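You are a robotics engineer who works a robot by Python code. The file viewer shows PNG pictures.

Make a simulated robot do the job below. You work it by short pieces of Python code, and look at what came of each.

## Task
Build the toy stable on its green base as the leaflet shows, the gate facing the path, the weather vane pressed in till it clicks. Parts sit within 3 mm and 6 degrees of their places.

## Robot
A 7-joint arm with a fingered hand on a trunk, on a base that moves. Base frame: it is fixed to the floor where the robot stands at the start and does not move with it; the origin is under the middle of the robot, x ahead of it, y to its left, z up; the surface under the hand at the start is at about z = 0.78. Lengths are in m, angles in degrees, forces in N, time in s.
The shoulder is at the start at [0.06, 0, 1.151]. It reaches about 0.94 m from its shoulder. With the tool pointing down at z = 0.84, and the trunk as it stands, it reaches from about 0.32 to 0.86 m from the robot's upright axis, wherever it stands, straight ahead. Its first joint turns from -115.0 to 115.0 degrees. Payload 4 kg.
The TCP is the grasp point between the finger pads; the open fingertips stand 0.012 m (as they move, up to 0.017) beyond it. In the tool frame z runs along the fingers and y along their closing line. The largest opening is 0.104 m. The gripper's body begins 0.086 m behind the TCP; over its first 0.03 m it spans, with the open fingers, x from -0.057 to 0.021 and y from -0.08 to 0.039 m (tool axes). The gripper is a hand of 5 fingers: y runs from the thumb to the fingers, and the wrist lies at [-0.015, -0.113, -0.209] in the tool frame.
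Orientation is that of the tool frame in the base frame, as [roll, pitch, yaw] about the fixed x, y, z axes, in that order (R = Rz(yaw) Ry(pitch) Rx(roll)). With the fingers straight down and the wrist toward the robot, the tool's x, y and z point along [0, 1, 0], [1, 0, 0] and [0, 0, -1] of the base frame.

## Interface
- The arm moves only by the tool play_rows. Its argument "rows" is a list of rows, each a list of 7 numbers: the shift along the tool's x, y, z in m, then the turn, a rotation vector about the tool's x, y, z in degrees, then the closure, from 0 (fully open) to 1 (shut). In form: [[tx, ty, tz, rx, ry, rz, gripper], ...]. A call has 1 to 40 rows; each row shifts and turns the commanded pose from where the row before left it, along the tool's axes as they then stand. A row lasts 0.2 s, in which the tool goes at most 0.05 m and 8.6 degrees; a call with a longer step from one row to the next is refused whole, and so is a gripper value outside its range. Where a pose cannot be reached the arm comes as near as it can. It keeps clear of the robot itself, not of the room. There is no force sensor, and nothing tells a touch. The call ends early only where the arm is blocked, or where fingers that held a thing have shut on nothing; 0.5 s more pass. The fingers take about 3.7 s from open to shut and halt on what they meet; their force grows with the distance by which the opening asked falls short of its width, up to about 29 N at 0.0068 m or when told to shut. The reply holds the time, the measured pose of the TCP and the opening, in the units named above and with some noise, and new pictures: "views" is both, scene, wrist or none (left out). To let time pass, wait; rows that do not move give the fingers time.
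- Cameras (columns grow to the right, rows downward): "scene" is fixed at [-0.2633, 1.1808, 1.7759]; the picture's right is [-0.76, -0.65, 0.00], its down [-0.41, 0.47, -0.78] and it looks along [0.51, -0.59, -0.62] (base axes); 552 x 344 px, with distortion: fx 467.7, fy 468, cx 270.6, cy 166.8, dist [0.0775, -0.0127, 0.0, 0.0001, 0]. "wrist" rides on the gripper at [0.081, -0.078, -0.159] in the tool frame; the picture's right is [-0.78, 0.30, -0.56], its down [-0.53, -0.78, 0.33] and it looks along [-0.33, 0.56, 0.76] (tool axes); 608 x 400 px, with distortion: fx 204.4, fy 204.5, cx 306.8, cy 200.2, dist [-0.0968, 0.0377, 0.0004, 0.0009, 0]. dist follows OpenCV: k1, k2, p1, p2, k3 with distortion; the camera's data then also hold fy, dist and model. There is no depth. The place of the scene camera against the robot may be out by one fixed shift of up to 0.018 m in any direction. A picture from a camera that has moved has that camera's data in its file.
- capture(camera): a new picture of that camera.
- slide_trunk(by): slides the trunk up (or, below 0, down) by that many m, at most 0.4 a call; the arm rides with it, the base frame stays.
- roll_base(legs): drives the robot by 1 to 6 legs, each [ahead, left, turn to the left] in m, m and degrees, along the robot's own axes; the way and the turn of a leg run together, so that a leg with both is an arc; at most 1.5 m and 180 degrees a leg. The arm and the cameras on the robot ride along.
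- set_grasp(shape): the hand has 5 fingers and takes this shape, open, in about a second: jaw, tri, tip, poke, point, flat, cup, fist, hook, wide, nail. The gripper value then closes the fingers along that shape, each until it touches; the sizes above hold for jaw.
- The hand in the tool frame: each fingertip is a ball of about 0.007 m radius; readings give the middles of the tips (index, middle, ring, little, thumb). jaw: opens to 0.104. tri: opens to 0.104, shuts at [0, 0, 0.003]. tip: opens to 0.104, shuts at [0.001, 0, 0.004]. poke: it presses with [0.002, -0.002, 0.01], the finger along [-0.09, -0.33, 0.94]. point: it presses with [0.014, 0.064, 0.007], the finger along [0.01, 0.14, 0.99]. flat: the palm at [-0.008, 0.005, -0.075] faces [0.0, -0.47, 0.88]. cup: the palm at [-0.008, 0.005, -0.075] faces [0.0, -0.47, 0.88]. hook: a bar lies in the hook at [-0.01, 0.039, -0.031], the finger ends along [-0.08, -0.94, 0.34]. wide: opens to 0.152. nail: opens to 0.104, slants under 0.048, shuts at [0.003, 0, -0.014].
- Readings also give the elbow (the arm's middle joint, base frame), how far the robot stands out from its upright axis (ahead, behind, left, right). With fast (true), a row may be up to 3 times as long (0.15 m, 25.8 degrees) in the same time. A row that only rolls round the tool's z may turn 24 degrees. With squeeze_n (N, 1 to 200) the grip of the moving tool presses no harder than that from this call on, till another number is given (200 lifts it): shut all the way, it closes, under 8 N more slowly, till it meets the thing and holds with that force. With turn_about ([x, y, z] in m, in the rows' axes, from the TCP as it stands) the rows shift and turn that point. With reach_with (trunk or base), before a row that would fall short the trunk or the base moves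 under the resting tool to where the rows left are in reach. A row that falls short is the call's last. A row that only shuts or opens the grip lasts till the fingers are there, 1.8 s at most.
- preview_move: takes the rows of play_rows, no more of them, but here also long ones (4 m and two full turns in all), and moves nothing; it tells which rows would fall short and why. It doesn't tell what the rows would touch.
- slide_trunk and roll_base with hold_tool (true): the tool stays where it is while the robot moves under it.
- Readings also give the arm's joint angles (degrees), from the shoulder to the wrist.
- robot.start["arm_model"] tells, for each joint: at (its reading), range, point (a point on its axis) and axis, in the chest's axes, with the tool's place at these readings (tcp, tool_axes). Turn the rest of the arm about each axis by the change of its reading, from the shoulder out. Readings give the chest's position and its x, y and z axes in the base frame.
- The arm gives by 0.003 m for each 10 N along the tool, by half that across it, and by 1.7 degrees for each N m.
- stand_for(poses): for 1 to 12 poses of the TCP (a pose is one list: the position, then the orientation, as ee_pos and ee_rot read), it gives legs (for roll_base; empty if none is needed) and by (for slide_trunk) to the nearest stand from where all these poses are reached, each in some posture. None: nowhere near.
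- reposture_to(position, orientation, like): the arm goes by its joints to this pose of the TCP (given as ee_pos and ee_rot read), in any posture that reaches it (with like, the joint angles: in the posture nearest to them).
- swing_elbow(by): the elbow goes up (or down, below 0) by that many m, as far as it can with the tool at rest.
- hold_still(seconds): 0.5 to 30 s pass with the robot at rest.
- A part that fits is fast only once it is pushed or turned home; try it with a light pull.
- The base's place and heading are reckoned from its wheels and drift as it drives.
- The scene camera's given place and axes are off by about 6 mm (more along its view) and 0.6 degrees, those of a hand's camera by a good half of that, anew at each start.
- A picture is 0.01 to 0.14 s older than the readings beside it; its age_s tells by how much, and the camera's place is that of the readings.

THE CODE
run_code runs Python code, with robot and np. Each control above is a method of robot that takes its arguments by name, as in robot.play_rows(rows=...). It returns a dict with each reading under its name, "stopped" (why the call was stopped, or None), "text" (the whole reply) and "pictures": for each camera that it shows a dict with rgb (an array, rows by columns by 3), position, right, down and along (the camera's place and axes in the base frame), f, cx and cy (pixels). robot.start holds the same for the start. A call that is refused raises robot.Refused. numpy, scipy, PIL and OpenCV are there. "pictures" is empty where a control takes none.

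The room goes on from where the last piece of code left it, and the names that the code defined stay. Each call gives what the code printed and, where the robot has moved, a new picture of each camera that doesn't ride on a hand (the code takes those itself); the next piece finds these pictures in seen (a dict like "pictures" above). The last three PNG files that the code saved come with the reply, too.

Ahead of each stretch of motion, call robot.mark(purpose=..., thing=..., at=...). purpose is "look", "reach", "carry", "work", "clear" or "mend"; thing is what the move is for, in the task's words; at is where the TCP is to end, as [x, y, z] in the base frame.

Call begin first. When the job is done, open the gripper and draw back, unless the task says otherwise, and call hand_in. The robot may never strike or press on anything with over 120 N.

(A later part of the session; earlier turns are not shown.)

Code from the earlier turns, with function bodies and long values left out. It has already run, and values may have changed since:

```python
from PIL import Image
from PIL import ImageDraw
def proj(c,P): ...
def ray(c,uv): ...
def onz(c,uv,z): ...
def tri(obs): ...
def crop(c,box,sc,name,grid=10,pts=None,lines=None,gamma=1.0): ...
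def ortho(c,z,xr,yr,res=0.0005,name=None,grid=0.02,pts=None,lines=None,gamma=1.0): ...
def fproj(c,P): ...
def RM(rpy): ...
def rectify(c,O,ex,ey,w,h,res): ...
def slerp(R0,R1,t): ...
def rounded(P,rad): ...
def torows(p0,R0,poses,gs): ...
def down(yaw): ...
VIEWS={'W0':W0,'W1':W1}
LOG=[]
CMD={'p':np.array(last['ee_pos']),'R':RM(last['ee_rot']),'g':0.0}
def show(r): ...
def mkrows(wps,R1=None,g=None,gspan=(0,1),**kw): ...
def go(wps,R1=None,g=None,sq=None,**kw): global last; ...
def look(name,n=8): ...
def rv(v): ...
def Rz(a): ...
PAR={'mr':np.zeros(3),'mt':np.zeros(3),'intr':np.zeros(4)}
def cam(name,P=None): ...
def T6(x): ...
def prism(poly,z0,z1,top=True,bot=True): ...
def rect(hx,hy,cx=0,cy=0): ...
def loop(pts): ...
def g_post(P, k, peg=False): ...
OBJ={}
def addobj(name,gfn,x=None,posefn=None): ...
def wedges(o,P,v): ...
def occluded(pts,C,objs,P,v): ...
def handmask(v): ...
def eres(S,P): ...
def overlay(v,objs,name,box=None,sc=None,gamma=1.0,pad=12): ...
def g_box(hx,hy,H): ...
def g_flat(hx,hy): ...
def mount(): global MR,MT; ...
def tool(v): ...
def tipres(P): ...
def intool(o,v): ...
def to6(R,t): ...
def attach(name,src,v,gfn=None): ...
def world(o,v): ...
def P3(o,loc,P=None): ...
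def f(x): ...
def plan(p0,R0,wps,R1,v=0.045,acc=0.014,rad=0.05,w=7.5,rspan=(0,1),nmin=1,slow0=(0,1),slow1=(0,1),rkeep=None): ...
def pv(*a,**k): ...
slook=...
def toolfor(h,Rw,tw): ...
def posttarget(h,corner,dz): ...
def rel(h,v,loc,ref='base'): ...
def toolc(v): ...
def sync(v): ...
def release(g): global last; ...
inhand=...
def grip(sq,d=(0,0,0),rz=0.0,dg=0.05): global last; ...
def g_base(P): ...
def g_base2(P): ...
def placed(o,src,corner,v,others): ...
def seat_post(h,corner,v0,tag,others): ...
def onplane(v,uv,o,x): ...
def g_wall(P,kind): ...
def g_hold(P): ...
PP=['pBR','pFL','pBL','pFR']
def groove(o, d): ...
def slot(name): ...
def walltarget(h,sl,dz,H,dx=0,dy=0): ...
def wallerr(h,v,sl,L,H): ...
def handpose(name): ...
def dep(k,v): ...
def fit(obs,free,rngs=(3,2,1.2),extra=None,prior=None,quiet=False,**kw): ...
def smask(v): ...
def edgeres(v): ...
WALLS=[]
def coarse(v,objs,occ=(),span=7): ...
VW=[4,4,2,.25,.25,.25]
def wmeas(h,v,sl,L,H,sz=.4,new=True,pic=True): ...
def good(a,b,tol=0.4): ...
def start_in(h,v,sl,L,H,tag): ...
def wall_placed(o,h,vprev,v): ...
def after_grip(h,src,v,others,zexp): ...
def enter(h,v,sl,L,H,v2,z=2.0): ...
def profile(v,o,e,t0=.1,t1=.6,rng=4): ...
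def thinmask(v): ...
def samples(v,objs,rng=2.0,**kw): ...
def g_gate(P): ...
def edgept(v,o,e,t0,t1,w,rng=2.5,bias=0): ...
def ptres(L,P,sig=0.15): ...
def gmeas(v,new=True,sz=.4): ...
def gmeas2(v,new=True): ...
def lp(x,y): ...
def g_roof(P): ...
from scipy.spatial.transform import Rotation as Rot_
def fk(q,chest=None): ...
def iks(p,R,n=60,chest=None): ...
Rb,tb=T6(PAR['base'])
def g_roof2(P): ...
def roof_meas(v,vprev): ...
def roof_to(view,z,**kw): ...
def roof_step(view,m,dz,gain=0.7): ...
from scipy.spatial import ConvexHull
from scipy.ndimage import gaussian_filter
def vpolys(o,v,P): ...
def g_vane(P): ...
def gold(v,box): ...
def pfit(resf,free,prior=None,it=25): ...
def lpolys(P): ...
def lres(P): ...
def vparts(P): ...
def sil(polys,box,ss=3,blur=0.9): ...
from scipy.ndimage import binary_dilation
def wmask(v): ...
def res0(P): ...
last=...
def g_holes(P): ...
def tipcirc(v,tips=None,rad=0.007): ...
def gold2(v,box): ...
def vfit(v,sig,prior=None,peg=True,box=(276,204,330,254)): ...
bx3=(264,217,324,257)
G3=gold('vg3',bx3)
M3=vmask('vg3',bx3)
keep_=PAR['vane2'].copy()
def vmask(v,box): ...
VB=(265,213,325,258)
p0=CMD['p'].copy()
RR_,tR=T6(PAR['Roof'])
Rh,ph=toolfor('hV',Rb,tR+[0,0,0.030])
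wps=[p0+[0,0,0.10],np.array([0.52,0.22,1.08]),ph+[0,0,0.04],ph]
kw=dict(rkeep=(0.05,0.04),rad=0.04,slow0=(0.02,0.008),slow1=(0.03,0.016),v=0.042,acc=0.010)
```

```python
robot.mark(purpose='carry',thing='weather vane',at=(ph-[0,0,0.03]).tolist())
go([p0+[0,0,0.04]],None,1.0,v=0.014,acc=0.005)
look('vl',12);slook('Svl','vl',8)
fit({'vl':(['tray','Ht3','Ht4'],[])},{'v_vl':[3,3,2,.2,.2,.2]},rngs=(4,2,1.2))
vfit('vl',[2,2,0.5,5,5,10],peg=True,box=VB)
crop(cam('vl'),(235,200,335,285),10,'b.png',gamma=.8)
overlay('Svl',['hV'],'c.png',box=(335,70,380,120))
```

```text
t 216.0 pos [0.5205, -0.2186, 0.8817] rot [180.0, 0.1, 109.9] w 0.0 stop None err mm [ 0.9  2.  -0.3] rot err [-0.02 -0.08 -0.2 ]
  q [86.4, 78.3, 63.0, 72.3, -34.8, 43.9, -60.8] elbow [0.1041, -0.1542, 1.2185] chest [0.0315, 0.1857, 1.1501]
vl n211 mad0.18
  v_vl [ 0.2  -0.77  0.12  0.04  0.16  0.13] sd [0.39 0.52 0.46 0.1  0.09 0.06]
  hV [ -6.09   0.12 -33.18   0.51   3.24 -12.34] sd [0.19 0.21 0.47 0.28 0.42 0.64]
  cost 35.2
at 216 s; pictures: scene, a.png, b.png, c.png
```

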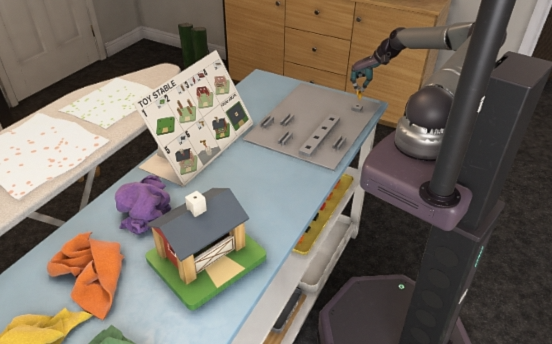

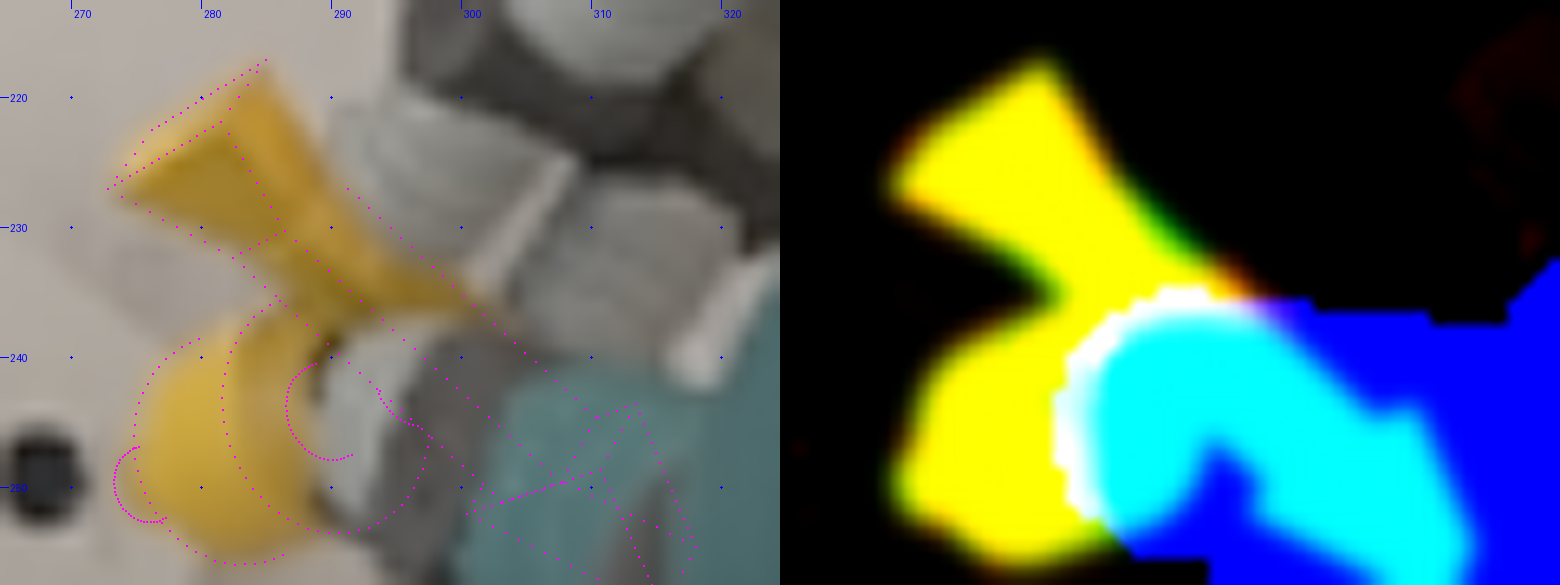

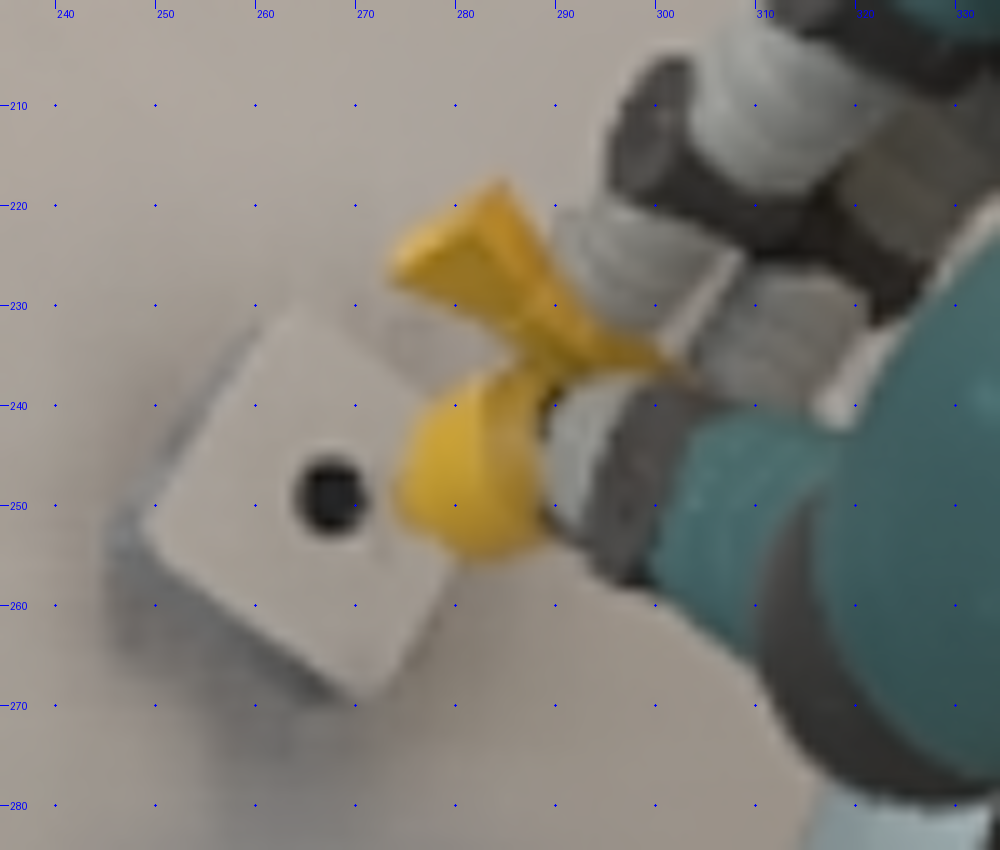

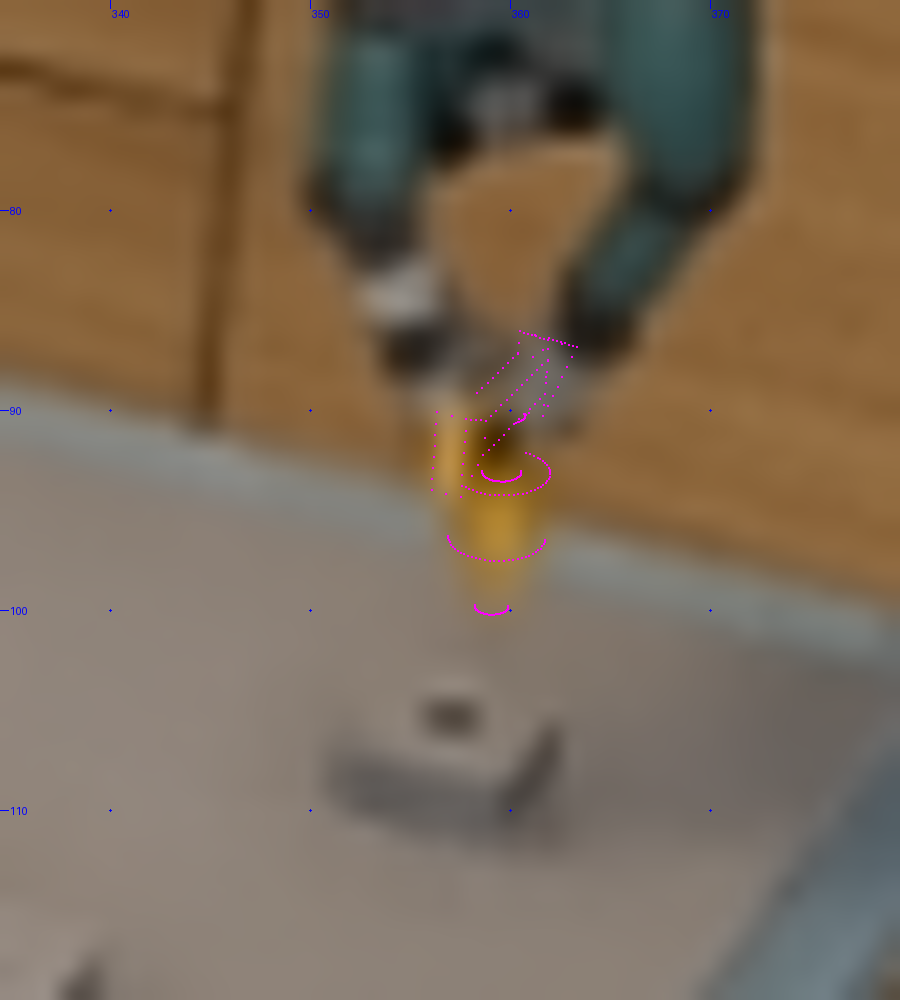

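```python
look('vl2',12)
def vmask(v,box):
    x0,y0,x1,y1=box;a=VIEWS[v]['rgb'][y0:y1,x0:x1];m=binary_dilation((a[...,1]>a[...,0]+10)&(a[...,1]>a[...,2]-4),iterations=2)
    L=tipcirc(v,rad=0.009);im=Image.new('L',(x1-x0,y1-y0));d=ImageDraw.Draw(im)
    T=np.array(L[2]);H=np.vstack([T,T+[25,3]]);H=H[ConvexHull(H).vertices];d.polygon([(p[0]-x0,p[1]-y0) for p in H],fill=1)
    for I in tipcirc(v,rad=0.007)[:2]:d.polygon([(p[0]-x0,p[1]-y0) for p in I],fill=1)
    return ~(m|(np.array(im)>0))
VB=(265,211,325,262)
for v,pg_ in(('vc3',False),('vc4',False),('vl',True),('vl2',True)):
    PAR['hV']=np.array([-4,0.2,-33.1,0,0,-8.]);vfit(v,[3,3,0.3,8,8,15],peg=pg_,box=VB)
print(VIEWS['vl'].get('time'),VIEWS['vl2'].get('time'),robot.capture(camera='wrist')['text'][:300])
Image.fromarray(np.hstack([np.array(crop(cam(v),(265,205,330,270),11,'b.png',gamma=.8)) for v in('vl','vl2')])).save('b.png')
```

```text
hV [ -3.93   0.32 -33.08   0.48   1.29  -4.94] sd [0.17 0.17 0.3  0.35 0.85 1.08]
  cost 10.5
  hV [ -3.8    0.36 -33.09   0.85   1.88  -4.24] sd [0.17 0.18 0.3  0.35 0.96 1.26]
  cost 11.6
  hV [ -6.06   0.1  -33.08   0.74   4.75 -10.2 ] sd [0.15 0.16 0.29 0.28 0.51 0.78]
  cost 13.3
  hV [ -6.05   0.09 -33.1    0.73   4.75 -10.2 ] sd [0.15 0.16 0.3  0.29 0.5  0.77]
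  cost 13.6
None None taken
at 216 s; pictures: a.png, b.png
```

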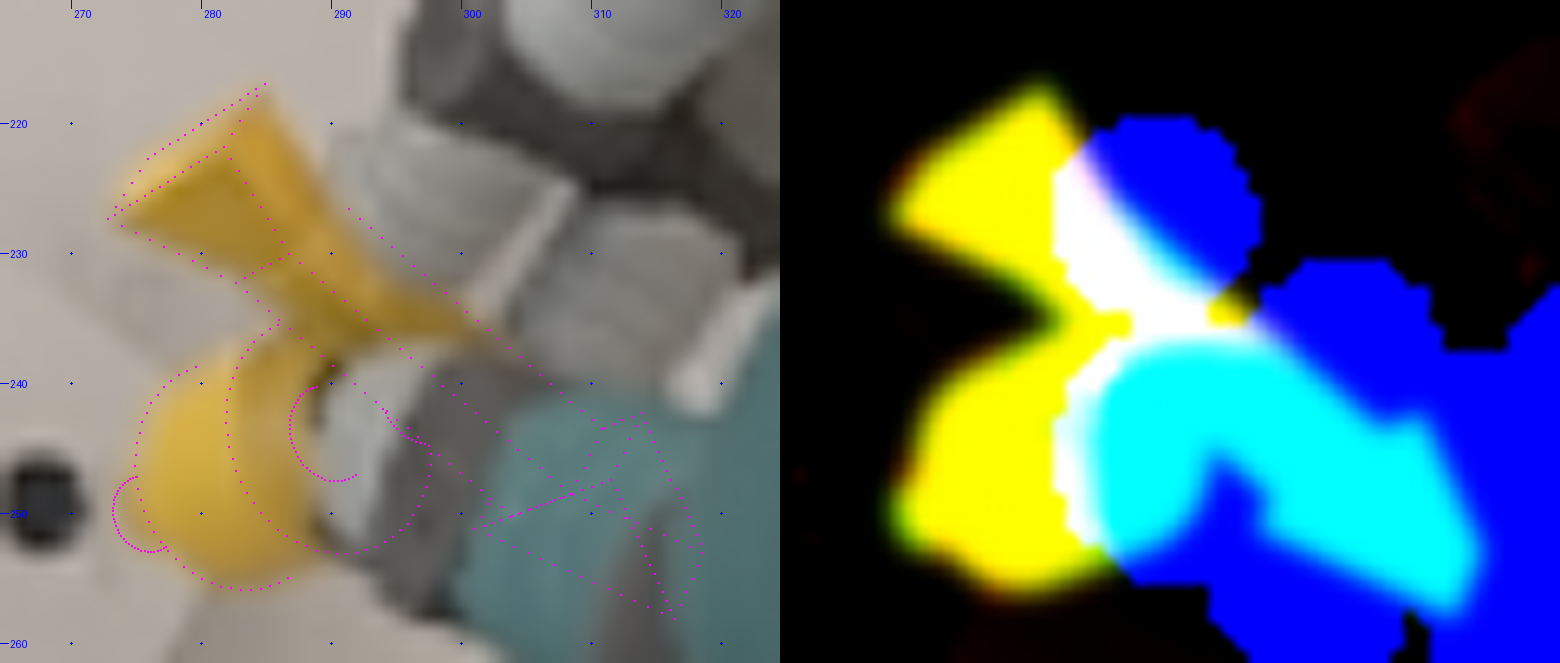

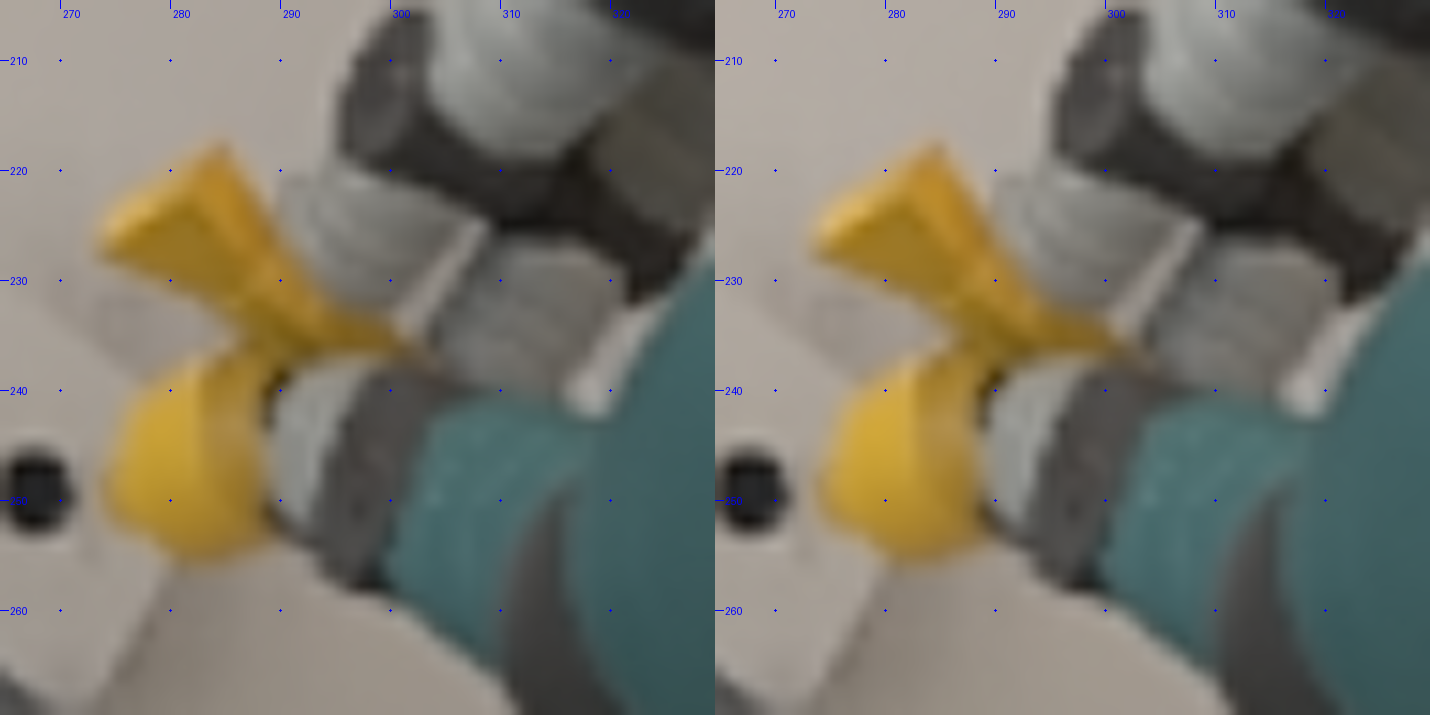

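```python
sync('vl');p0=CMD['p'].copy()
Rh,ph=toolfor('hV',Rb,tR+[0,0,0.030]);print(ph,Rot_.from_matrix(Rh).as_euler('xyz',degrees=True))
wps=[p0+[0,0.02,0.06],np.array([0.52,0.22,1.07]),ph+[0,0,0.035],ph]
kw=dict(rkeep=(0.0,0.03),rad=0.035,slow1=(0.02,0.014),v=0.042,acc=0.010)
if pv(wps,Rh,1.0,**kw):
    go(wps,Rh,1.0,**kw)
    look('v1',12);slook('Sv1','v1',10)
    fit({'v1':(['Roof','base'],PP+WALLS+['hV'])},{'v_v1':VW},rngs=(4,2,1.2))
    vfit('v1',[3,3,0.3,8,8,15],peg=True,box=VB)
    overlay('v1',['Roof','hV'],'b.png',box=(235,205,325,285),gamma=.9)
    overlay('Sv1',['Roof','hV'],'c.png',box=(170,160,220,220))
```

```text
[0.4308 0.6805 1.0591] [175.2504   0.7252  93.4215]
29 rows: every row is in reach

t 223.0 pos [0.4281, 0.681, 1.0594] rot [174.9, 0.6, 93.8] w 0.0 stop None err mm [-2.7  0.5  0.3] rot err [ 0.15 -0.34  0.38]
  q [-42.9, 40.9, 35.8, 83.3, -73.1, 64.6, 101.1] elbow [0.248, 0.3391, 1.4149] chest [0.0312, 0.1899, 1.1518]
v1 n527 mad0.23
  v_v1 [-2.81 -0.86  0.1   0.18 -0.44  0.19] sd [0.33 0.38 0.19 0.06 0.05 0.06]
  hV [ -6.87   3.6  -33.2    2.49   2.88   0.48] sd [0.15 0.15 0.3  0.25 0.36 0.5 ]
  cost 48.6
at 223 s; pictures: scene, a.png, b.png, c.png
```

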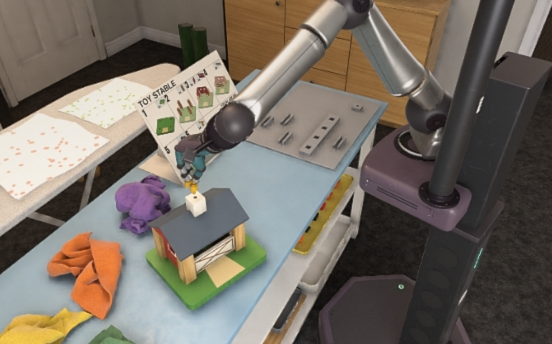

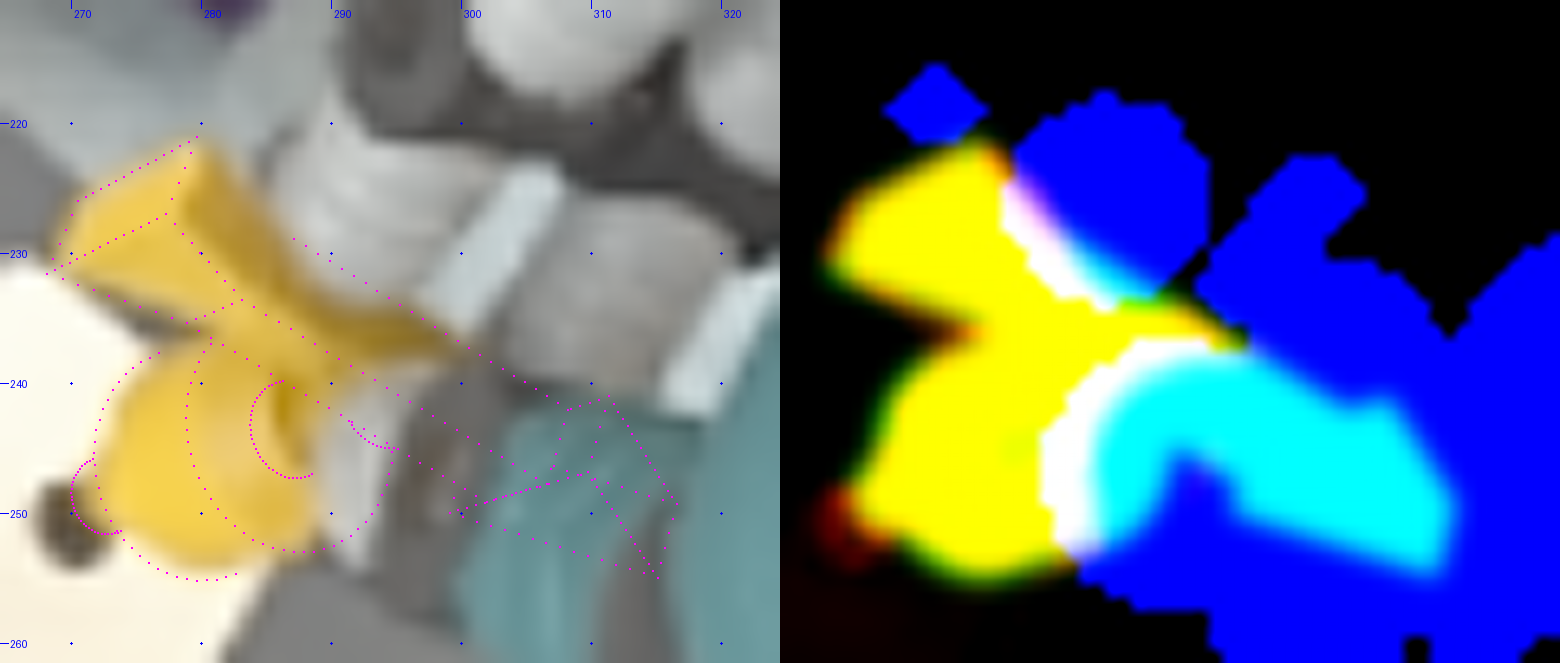

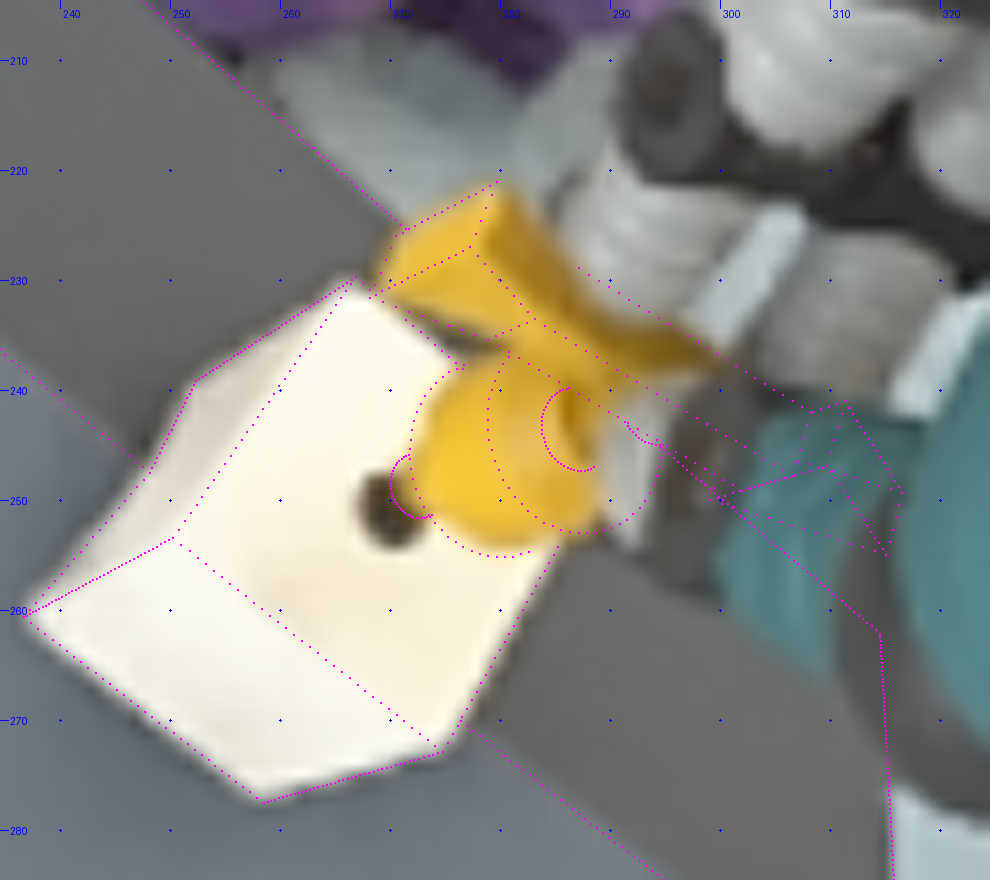

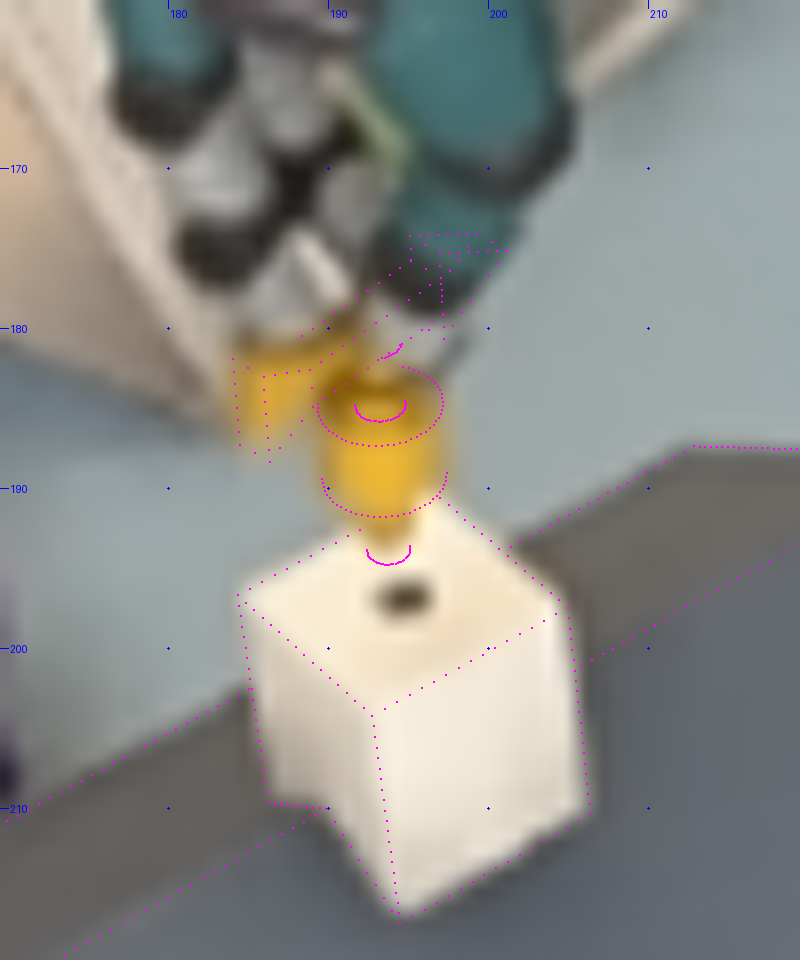

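```python
print((VIEWS['v1']['tips'][[0,1,4]]*1e3).round(1).tolist())
from scipy.ndimage import binary_erosion
def ycc(a): 
    Y=a@np.array([.299,.587,.114]);return np.dstack([Y,(a[...,2]-Y)*.564,(a[...,0]-Y)*.713])
def nconv(I,m,s):
    w=gaussian_filter(m*1.0,s)+1e-3*gaussian_filter(m*1.0,3*s)+1e-12
    return np.dstack([(gaussian_filter(I[...,k]*m,s)+1e-3*gaussian_filter(I[...,k]*m,3*s))/w for k in range(I.shape[2])])
PAR['hole']=np.array([0,0,4.4])
def holepoly(v,P):
    a=np.linspace(0,2*np.pi,24,endpoint=False);R_,t_=T6(P['Roof']);h=P['hole']
    return fproj(cam(v,P),np.c_[h[0]+h[2]*np.cos(a),h[1]+h[2]*np.sin(a),0*a]*1e-3@R_.T+t_)
def matte(o,v,box,M,first=0,hole=False):
    x0,y0,x1,y1=box;I=ycc(VIEWS[v]['rgb'][y0:y1,x0:x1].astype(float))
    S=sil(vpolys(o,v,PAR)[first:],box,ss=2,blur=1.0);Hh=sil([holepoly(v,PAR)],box,ss=2,blur=1.0) if hole else 0*S
    F=nconv(I,(S>0.9)&M,1.2);B=nconv(I,(S<0.05)&(Hh<0.05)&M,1.2);Hc=np.array([60,-10,8.])
    w=M*(np.minimum(S,1-S)>0.01)|((Hh>0.01)&M)
    def f(P):
        pol=vpolys(o,v,P)[first:];S1=sil(pol,box,ss=3,blur=0.55);S2=gaussian_filter(S1,0.9);A=np.dstack([S1,S2,S2]);B2=B
        if hole:
            H1=sil([holepoly(v,P)],box,ss=3,blur=0.55);H2=gaussian_filter(H1,0.9);Hh_=np.dstack([H1,H2,H2]);B2=B*(1-Hh_)+Hc*Hh_
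        r=(I-(A*F+(1-A)*B2))/np.array([25,9,9])*w[...,None]
        return (r/np.sqrt(1+np.abs(r)/2)).ravel()
    return f
def smaskv(v,box):
    x0,y0,x1,y1=box;w=VIEWS[v]['with'];R_,p_=toolc(w);c=cam(v);im=Image.new('L',(x1-x0,y1-y0));d=ImageDraw.Draw(im)
    for t_ in VIEWS[w]['tips'][[0,1,4]]:
        q=fproj(c,(p_+R_@t_)[None])[0]-[x0,y0];rr=3.6 if t_[1]<-0.005 else 2.3;d.ellipse([q[0]-rr,q[1]-rr,q[0]+rr,q[1]+rr],fill=1)
        if q[1]>0:d.rectangle([q[0]-rr-1,0,q[0]+rr+8,q[1]],fill=1)
    return np.array(im)==0
# local check of the scene camera by the hole, and of the hole in the cupola
def holec(v,n):
    c0=holepoly(v,PAR).mean(0);x0,y0=(c0.round()-n).astype(int);Y=ycc(VIEWS[v]['rgb'][y0:y0+2*n+1,x0:x0+2*n+1].astype(float))[...,0]
    w=np.clip((np.median(Y)+Y.min())/2+0.25*(np.median(Y)-Y.min())-Y,0,0.5*(np.median(Y)-Y.min()));X_,Y_=np.meshgrid(np.arange(2*n+1)+x0,np.arange(2*n+1)+y0)
    return np.array([(w*X_).sum(),(w*Y_).sum()])/w.sum()-c0
print([(v,holec(v,3).round(2)) for v in('Svg','Svg2','Svg3','Svl')],holec('r9',7))
SB=(179,172,204,202);WB=(260,214,310,262)
vdA=PAR['vdim'].copy()
for it in range(2):
    fs=[matte('hV','v1',WB,vmask('v1',WB),hole=True),matte('hV','Sv1',SB,smaskv('Sv1',SB),hole=True)]
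    pfit(lambda P:np.concatenate([f(P) for f in fs]),{'hV':[3,3,1,8,8,15],'vdim':[.5,3]+[0]*14},prior={'hV':np.array([-6,3,-33.1,0,3,0]),'vdim':vdA},it=12)
print('knob',rel('hV','v1',[0,0,0],'Roof'),'tip',rel('hV','v1',[0,0,-PAR['vdim'][1]],'Roof'))
overlay('v1',['hV'],'b.png',box=(255,210,315,265),gamma=.9)
overlay('Sv1',['hV'],'c.png',box=(175,170,210,205))
```

```text
[[12.9, 3.5, 3.3], [-9.4, 2.7, 3.5], [0.7, -12.1, 2.8]]
[('Svg', array([ 0.09, -0.23])), ('Svg2', array([ 0.08, -0.23])), ('Svg3', array([ 0.08, -0.22])), ('Svl', array([ 0.08, -0.23]))] [-1.1571  0.5433]
  hV [ -6.42   3.24 -32.53   1.8    1.8   -0.01] sd [0.2  0.2  0.55 0.22 0.4  0.46]
  vdim [ 3.69 14.37  9.18 14.11  3.69  0.   30.03  3.61  3.01 25.53  9.16  8.2  10.78  8.28 24.57  0.  ] sd [0.28 0.74]
  cost 108.6
  hV [ -6.28   3.12 -32.57   1.68   1.8   -0.01] sd [0.19 0.19 0.55 0.21 0.42 0.47]
  vdim [ 3.7  14.27  9.18 14.11  3.69  0.   30.03  3.61  3.01 25.53  9.16  8.2  10.78  8.28 24.57  0.  ] sd [0.28 0.66]
  cost 102.8
knob [-4.81  3.04 31.94  1.72 -3.31 10.86] tip [-3.98  3.47 17.69  1.72 -3.31 10.86]
at 223 s; pictures: b.png, c.png
```

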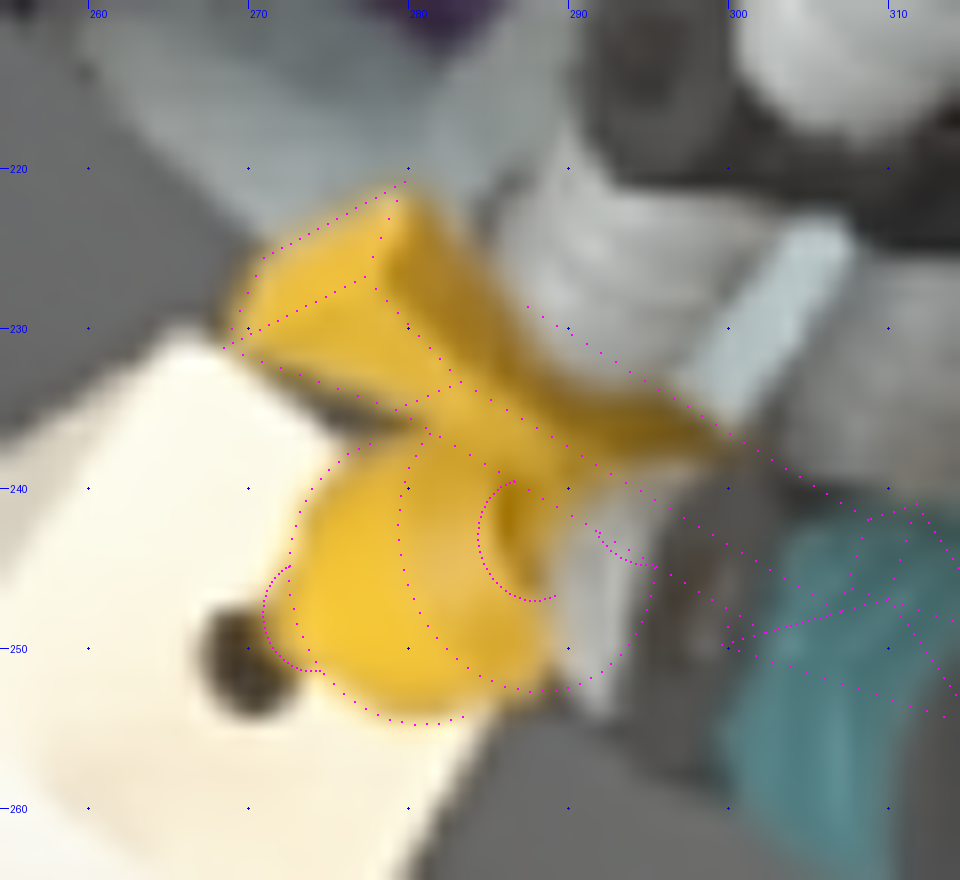

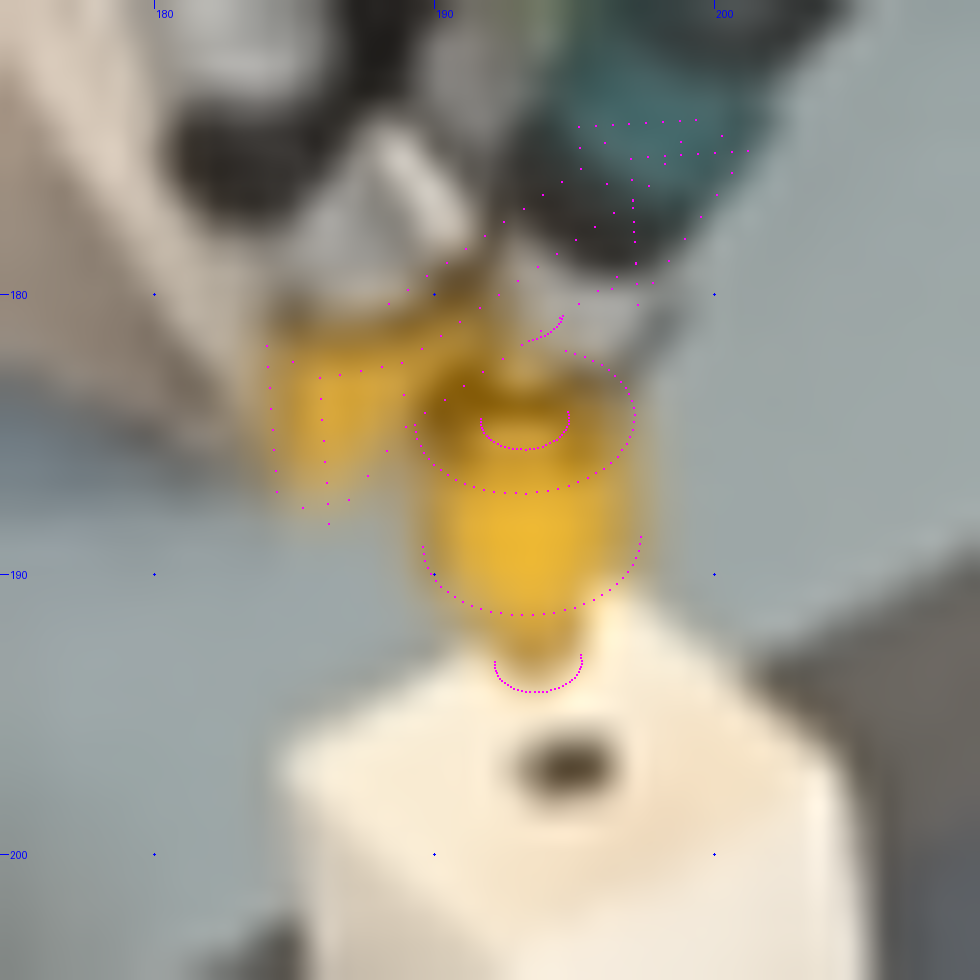

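```python
def holefit(v,n=8):
    c0=holepoly(v,PAR).mean(0);x0,y0=(c0.round()-n).astype(int);box=(x0,y0,x0+2*n+1,y0+2*n+1);Y=ycc(VIEWS[v]['rgb'][y0:y0+2*n+1,x0:x0+2*n+1].astype(float))[...,0]
    X_,Y_=np.meshgrid(np.arange(-n,n+1),np.arange(-n,n+1))
    def f(P):
        H=sil([holepoly(v,P)],box,ss=4,blur=0.55).ravel();A=np.c_[H,1-H,(1-H)*X_.ravel(),(1-H)*Y_.ravel()]
        return (A@np.linalg.lstsq(A,Y.ravel(),rcond=None)[0]-Y.ravel())/8
    h0=PAR['hole'].copy();pfit(f,{'hole':[3,3,2]});h=PAR['hole'];PAR['hole']=h0;return h
h9=holefit('r9');hS=holefit('Svl',3)
f1_=matte('hV','v1',WB,vmask('v1',WB),hole=True);pfit(f1_,{'hole':[3,3,0.1]})
def vane_to(view,tip,gain=1.0,**kw):
    sync(view);Lp=PAR['vdim'][1];Ro,t_=OBJ['hV'][1](PAR,view);piv=t_+Ro@np.array([0,0,-Lp*1e-3])
    dR=Rot_.from_rotvec(Rot_.from_matrix(Rb@Ro.T).as_rotvec()*gain).as_matrix()
    p_=P3('Roof',tip)+dR@(CMD['p']-piv);print('move',((p_-CMD['p'])*1e3).round(1))
    return go([p_],dR@CMD['R'],1.0,**kw)
def vane_meas(v,vprev,first=0):
    look(v,12);slook('S'+v,v,10);PAR['v_'+v]=PAR['v_'+vprev].copy()
    fit({v:(['Roof','base'],PP+WALLS+['hV'])},{'v_'+v:VW},rngs=(4,2,1.2))
    print((VIEWS[v]['tips'][[0,1,4]]*1e3).round(1).tolist())
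    pr=PAR['hV'].copy();vfit(v,[3,3,0.2,8,8,15],peg=first==0,box=(260,211,320,262))
    for it in range(2):
        fs=[matte('hV',v,WB,vmask(v,WB),first,hole=True),matte('hV','S'+v,SB,smaskv('S'+v,SB),first,hole=True)]
        pfit(lambda P:np.concatenate([f(P) for f in fs]),{'hV':[3,3,0.4,8,8,15]},prior={'hV':pr},it=10)
    print('knob',rel('hV',v,[0,0,0],'Roof'),'tip',rel('hV',v,[0,0,-PAR['vdim'][1]],'Roof'))
    vshow(v)
def vshow(v):
    ims=[]
    for vv_,bx,sc in((v,(255,213,310,268),13),('S'+v,(175,174,210,209),20)):
        im=overlay(vv_,['hV'],'b.png',box=bx,sc=sc);d=ImageDraw.Draw(im);q=(holepoly(vv_,PAR)-bx[:2]+.5)*sc;d.line([tuple(x) for x in q]+[tuple(q[0])],fill=(0,160,255))
        raw=crop(cam(vv_),bx,sc,'b.png');ims.append(np.hstack([np.array(im),np.array(raw)]))
    Image.fromarray(ims[0]).save('b.png');Image.fromarray(ims[1]).save('c.png')
SB=(179,174,206,206)
vane_to('v1',[PAR['hole'][0],PAR['hole'][1],5],v=0.006,acc=0.003,w=3.5)
vane_meas('v2','v1')
```

```text
hole [-0.92  1.03  4.25] sd [0.04 0.04 0.03]
  cost 74.5
  hole [ 0.43 -0.5   3.83] sd [0.13 0.11 0.16]
  cost 5.8
  hole [-0.36  0.26  4.26] sd [0.12 0.1  0.07]
  cost 72.9
move [  5.9  -3.5 -12.9]
t 224.7 pos [0.4352, 0.6767, 1.0455] rot [178.6, 2.0, 82.7] w 0.0 stop None err mm [ 3.  -0.8 -2.2] rot err [-0.27  0.43 -0.55]
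  q [-44.9, 45.4, 34.4, 76.0, -67.3, 72.6, 103.5] elbow [0.2556, 0.3618, 1.3955] chest [0.0313, 0.1901, 1.1518]
v2 n627 mad0.20
  v_v2 [-2.47  0.53 -0.06 -0.12 -0.2  -0.01] sd [0.26 0.29 0.17 0.05 0.04 0.04]
[[7.4, 5.0, 4.0], [-9.1, 0.6, 2.6], [1.5, -10.5, 2.3]]
  hV [ -6.44   1.8  -32.59  -1.1    4.51 -14.47] sd [0.13 0.13 0.2  0.3  0.38 0.57]
  cost 81.3
  hV [ -5.9    1.12 -32.25  -2.56   3.12 -16.2 ] sd [0.14 0.13 0.31 0.24 0.42 0.64]
  cost 107.4
  hV [ -5.73   0.98 -32.11  -3.05   2.46 -16.83] sd [0.14 0.13 0.3  0.22 0.39 0.56]
  cost 101.2
knob [  0.36  -2.19  18.94  -5.26   1.   -17.45] tip [  0.11  -3.5    4.73  -5.26   1.   -17.45]
at 225 s; pictures: scene, a.png, b.png, c.png
```

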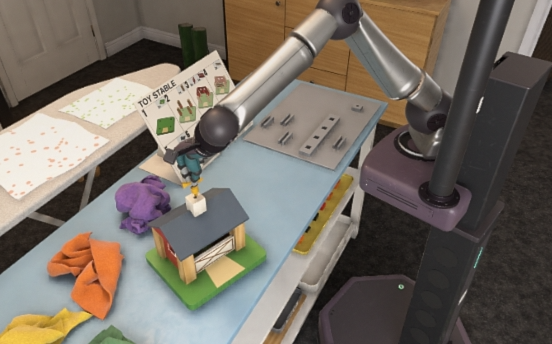

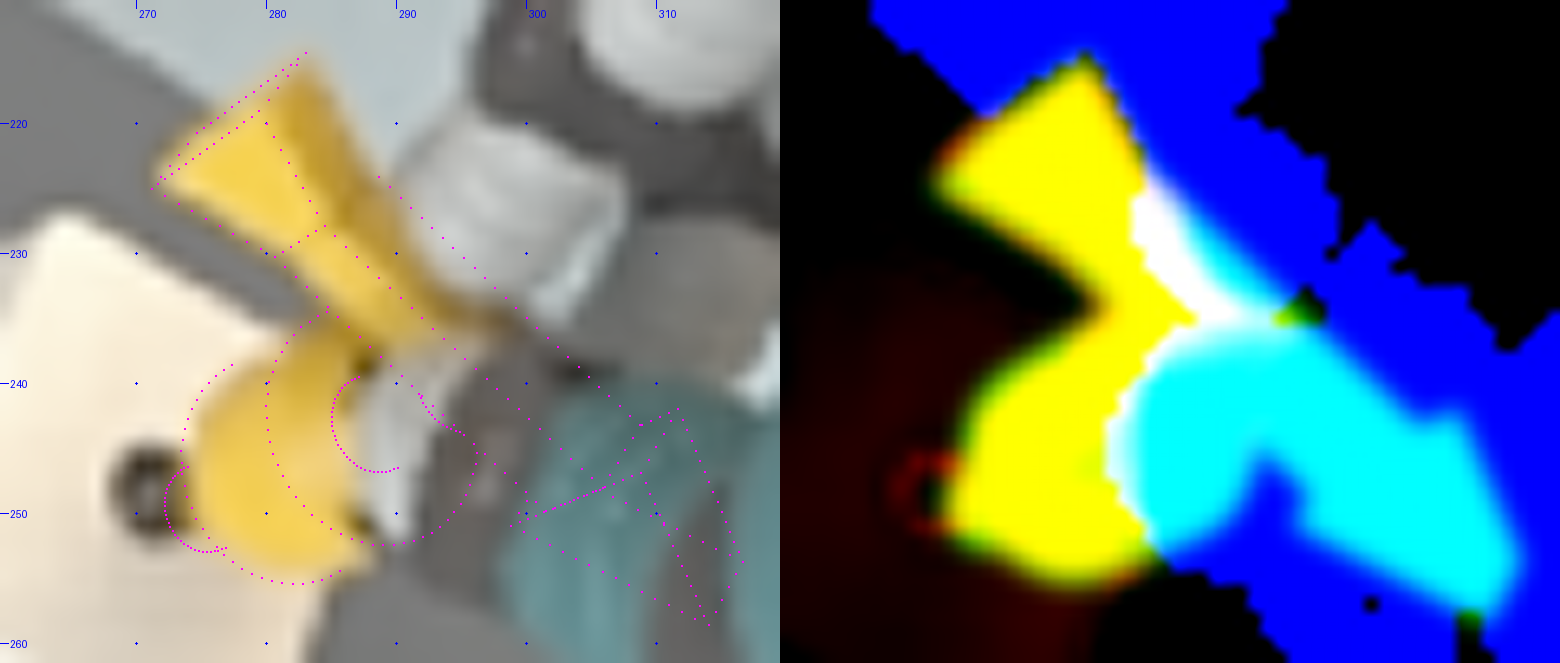

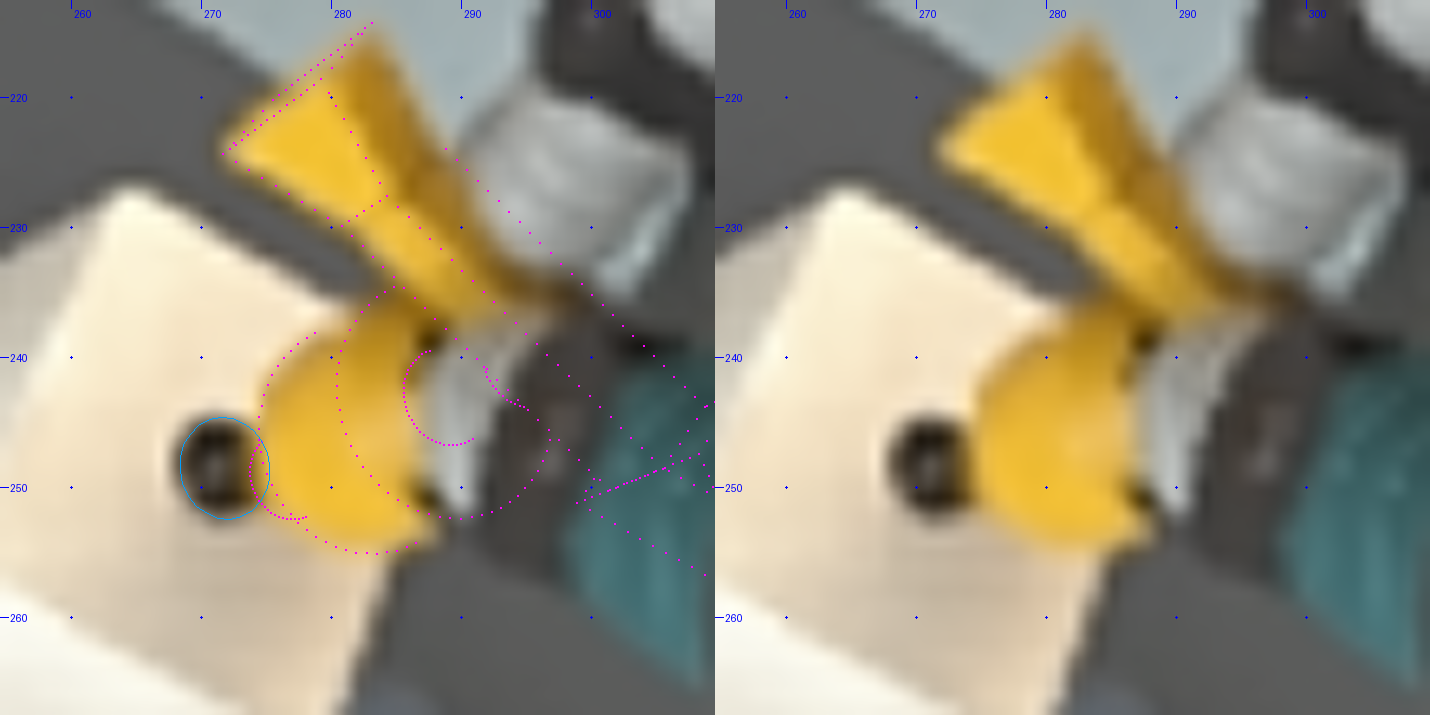

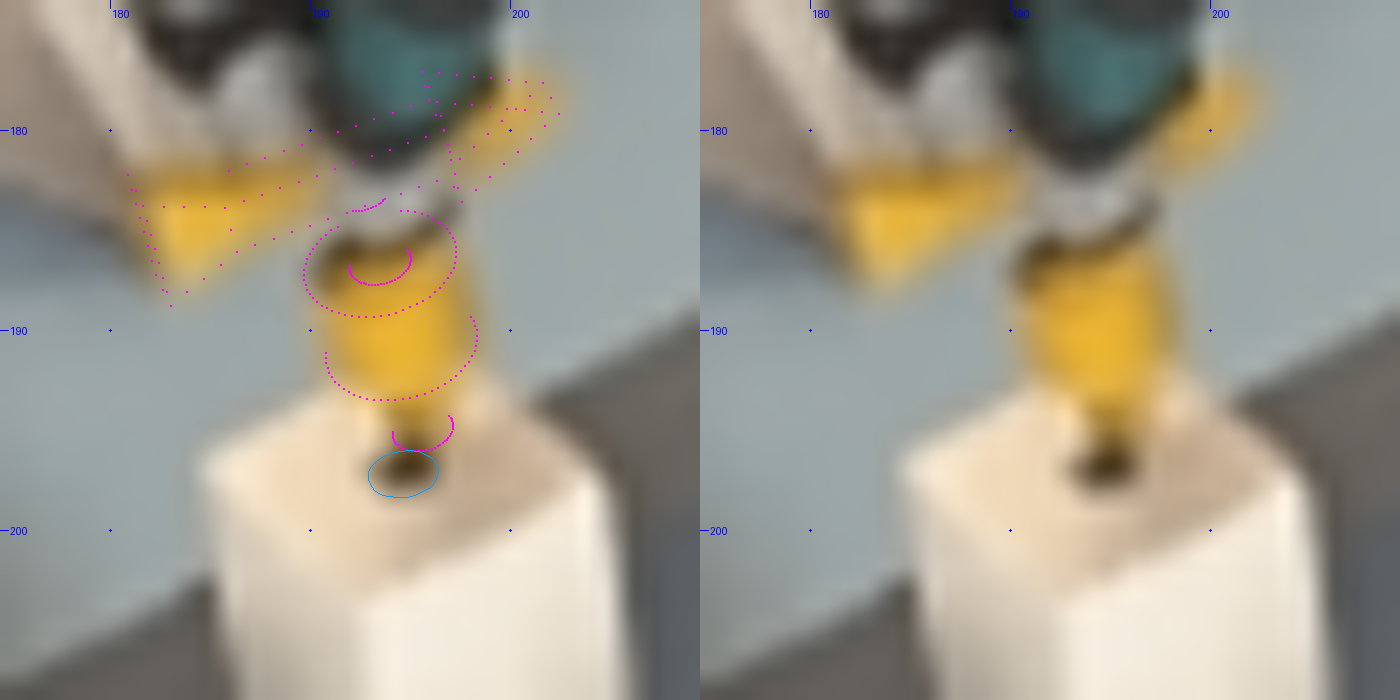

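```python
def vmask(v,box):
    x0,y0,x1,y1=box;a=VIEWS[v]['rgb'][y0:y1,x0:x1];m=binary_dilation((a[...,1]>a[...,0]*1.3+3)&(a[...,1]>a[...,2]-6),iterations=2)
    L=tipcirc(v,rad=0.009);im=Image.new('L',(x1-x0,y1-y0));d=ImageDraw.Draw(im)
    T=np.array(L[2]);H=np.vstack([T,T+[25,3]]);H=H[ConvexHull(H).vertices];d.polygon([(p[0]-x0,p[1]-y0) for p in H],fill=1)
    for I in tipcirc(v,rad=0.007)[:2]:d.polygon([(p[0]-x0,p[1]-y0) for p in I],fill=1)
    return ~(m|(np.array(im)>0))
WB=(260,210,310,262)
def nudge(view,d_mm,n=1,sq=None,rot=(0,0,0)):
    global last
    sync(view);d=Rb@np.array(d_mm,float)*1e-3;w_=CMD['R'].T@Rb@np.array(rot,float)
    rows=[[*map(float,CMD['R'].T@d/n),*map(float,w_/n),CMD['g']]]*n
    r=robot.play_rows(rows=rows,**({} if sq is None else {'squeeze_n':sq}));CMD['p']=CMD['p']+d;CMD['R']=CMD['R']@Rot_.from_rotvec(np.radians(w_)).as_matrix();last=r;LOG.append((dict(CMD),r));show(r)
    if r['stopped']:print(r['text'])
nudge('v2',[-0.5,3.4,-2.7])
vane_meas('v3','v2')
```

```text
t 225.5 pos [0.4341, 0.6808, 1.0418] rot [178.6, 2.0, 82.7] w 0.0 stop None err mm [ 1.9  0.  -2.3] rot err [0.19 0.35 0.06]
  q [-45.4, 46.2, 34.1, 75.2, -67.5, 72.7, 103.5] elbow [0.2551, 0.3679, 1.3933] chest [0.0313, 0.1901, 1.1518]
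v3 n626 mad0.17
  v_v3 [-2.36  1.12 -0.44 -0.09 -0.35 -0.01] sd [0.25 0.28 0.17 0.05 0.04 0.04]
[[7.4, 5.0, 4.0], [-9.1, 0.6, 2.6], [1.5, -10.5, 2.3]]
  hV [ -6.47   1.92 -32.15  -0.91   4.15 -13.55] sd [0.13 0.13 0.2  0.28 0.35 0.5 ]
  cost 73.7
  hV [ -6.     1.45 -32.08  -1.69   3.32 -15.24] sd [0.14 0.13 0.31 0.22 0.42 0.67]
  cost 116.5
  hV [ -5.97   1.35 -31.95  -1.95   3.02 -15.65] sd [0.14 0.13 0.31 0.19 0.32 0.5 ]
  cost 85.7
knob [ -0.37   2.24  15.34  -4.2    1.56 -16.23] tip [ -0.76   1.2    1.11  -4.2    1.56 -16.23]
at 226 s; pictures: scene, a.png, b.png, c.png
```

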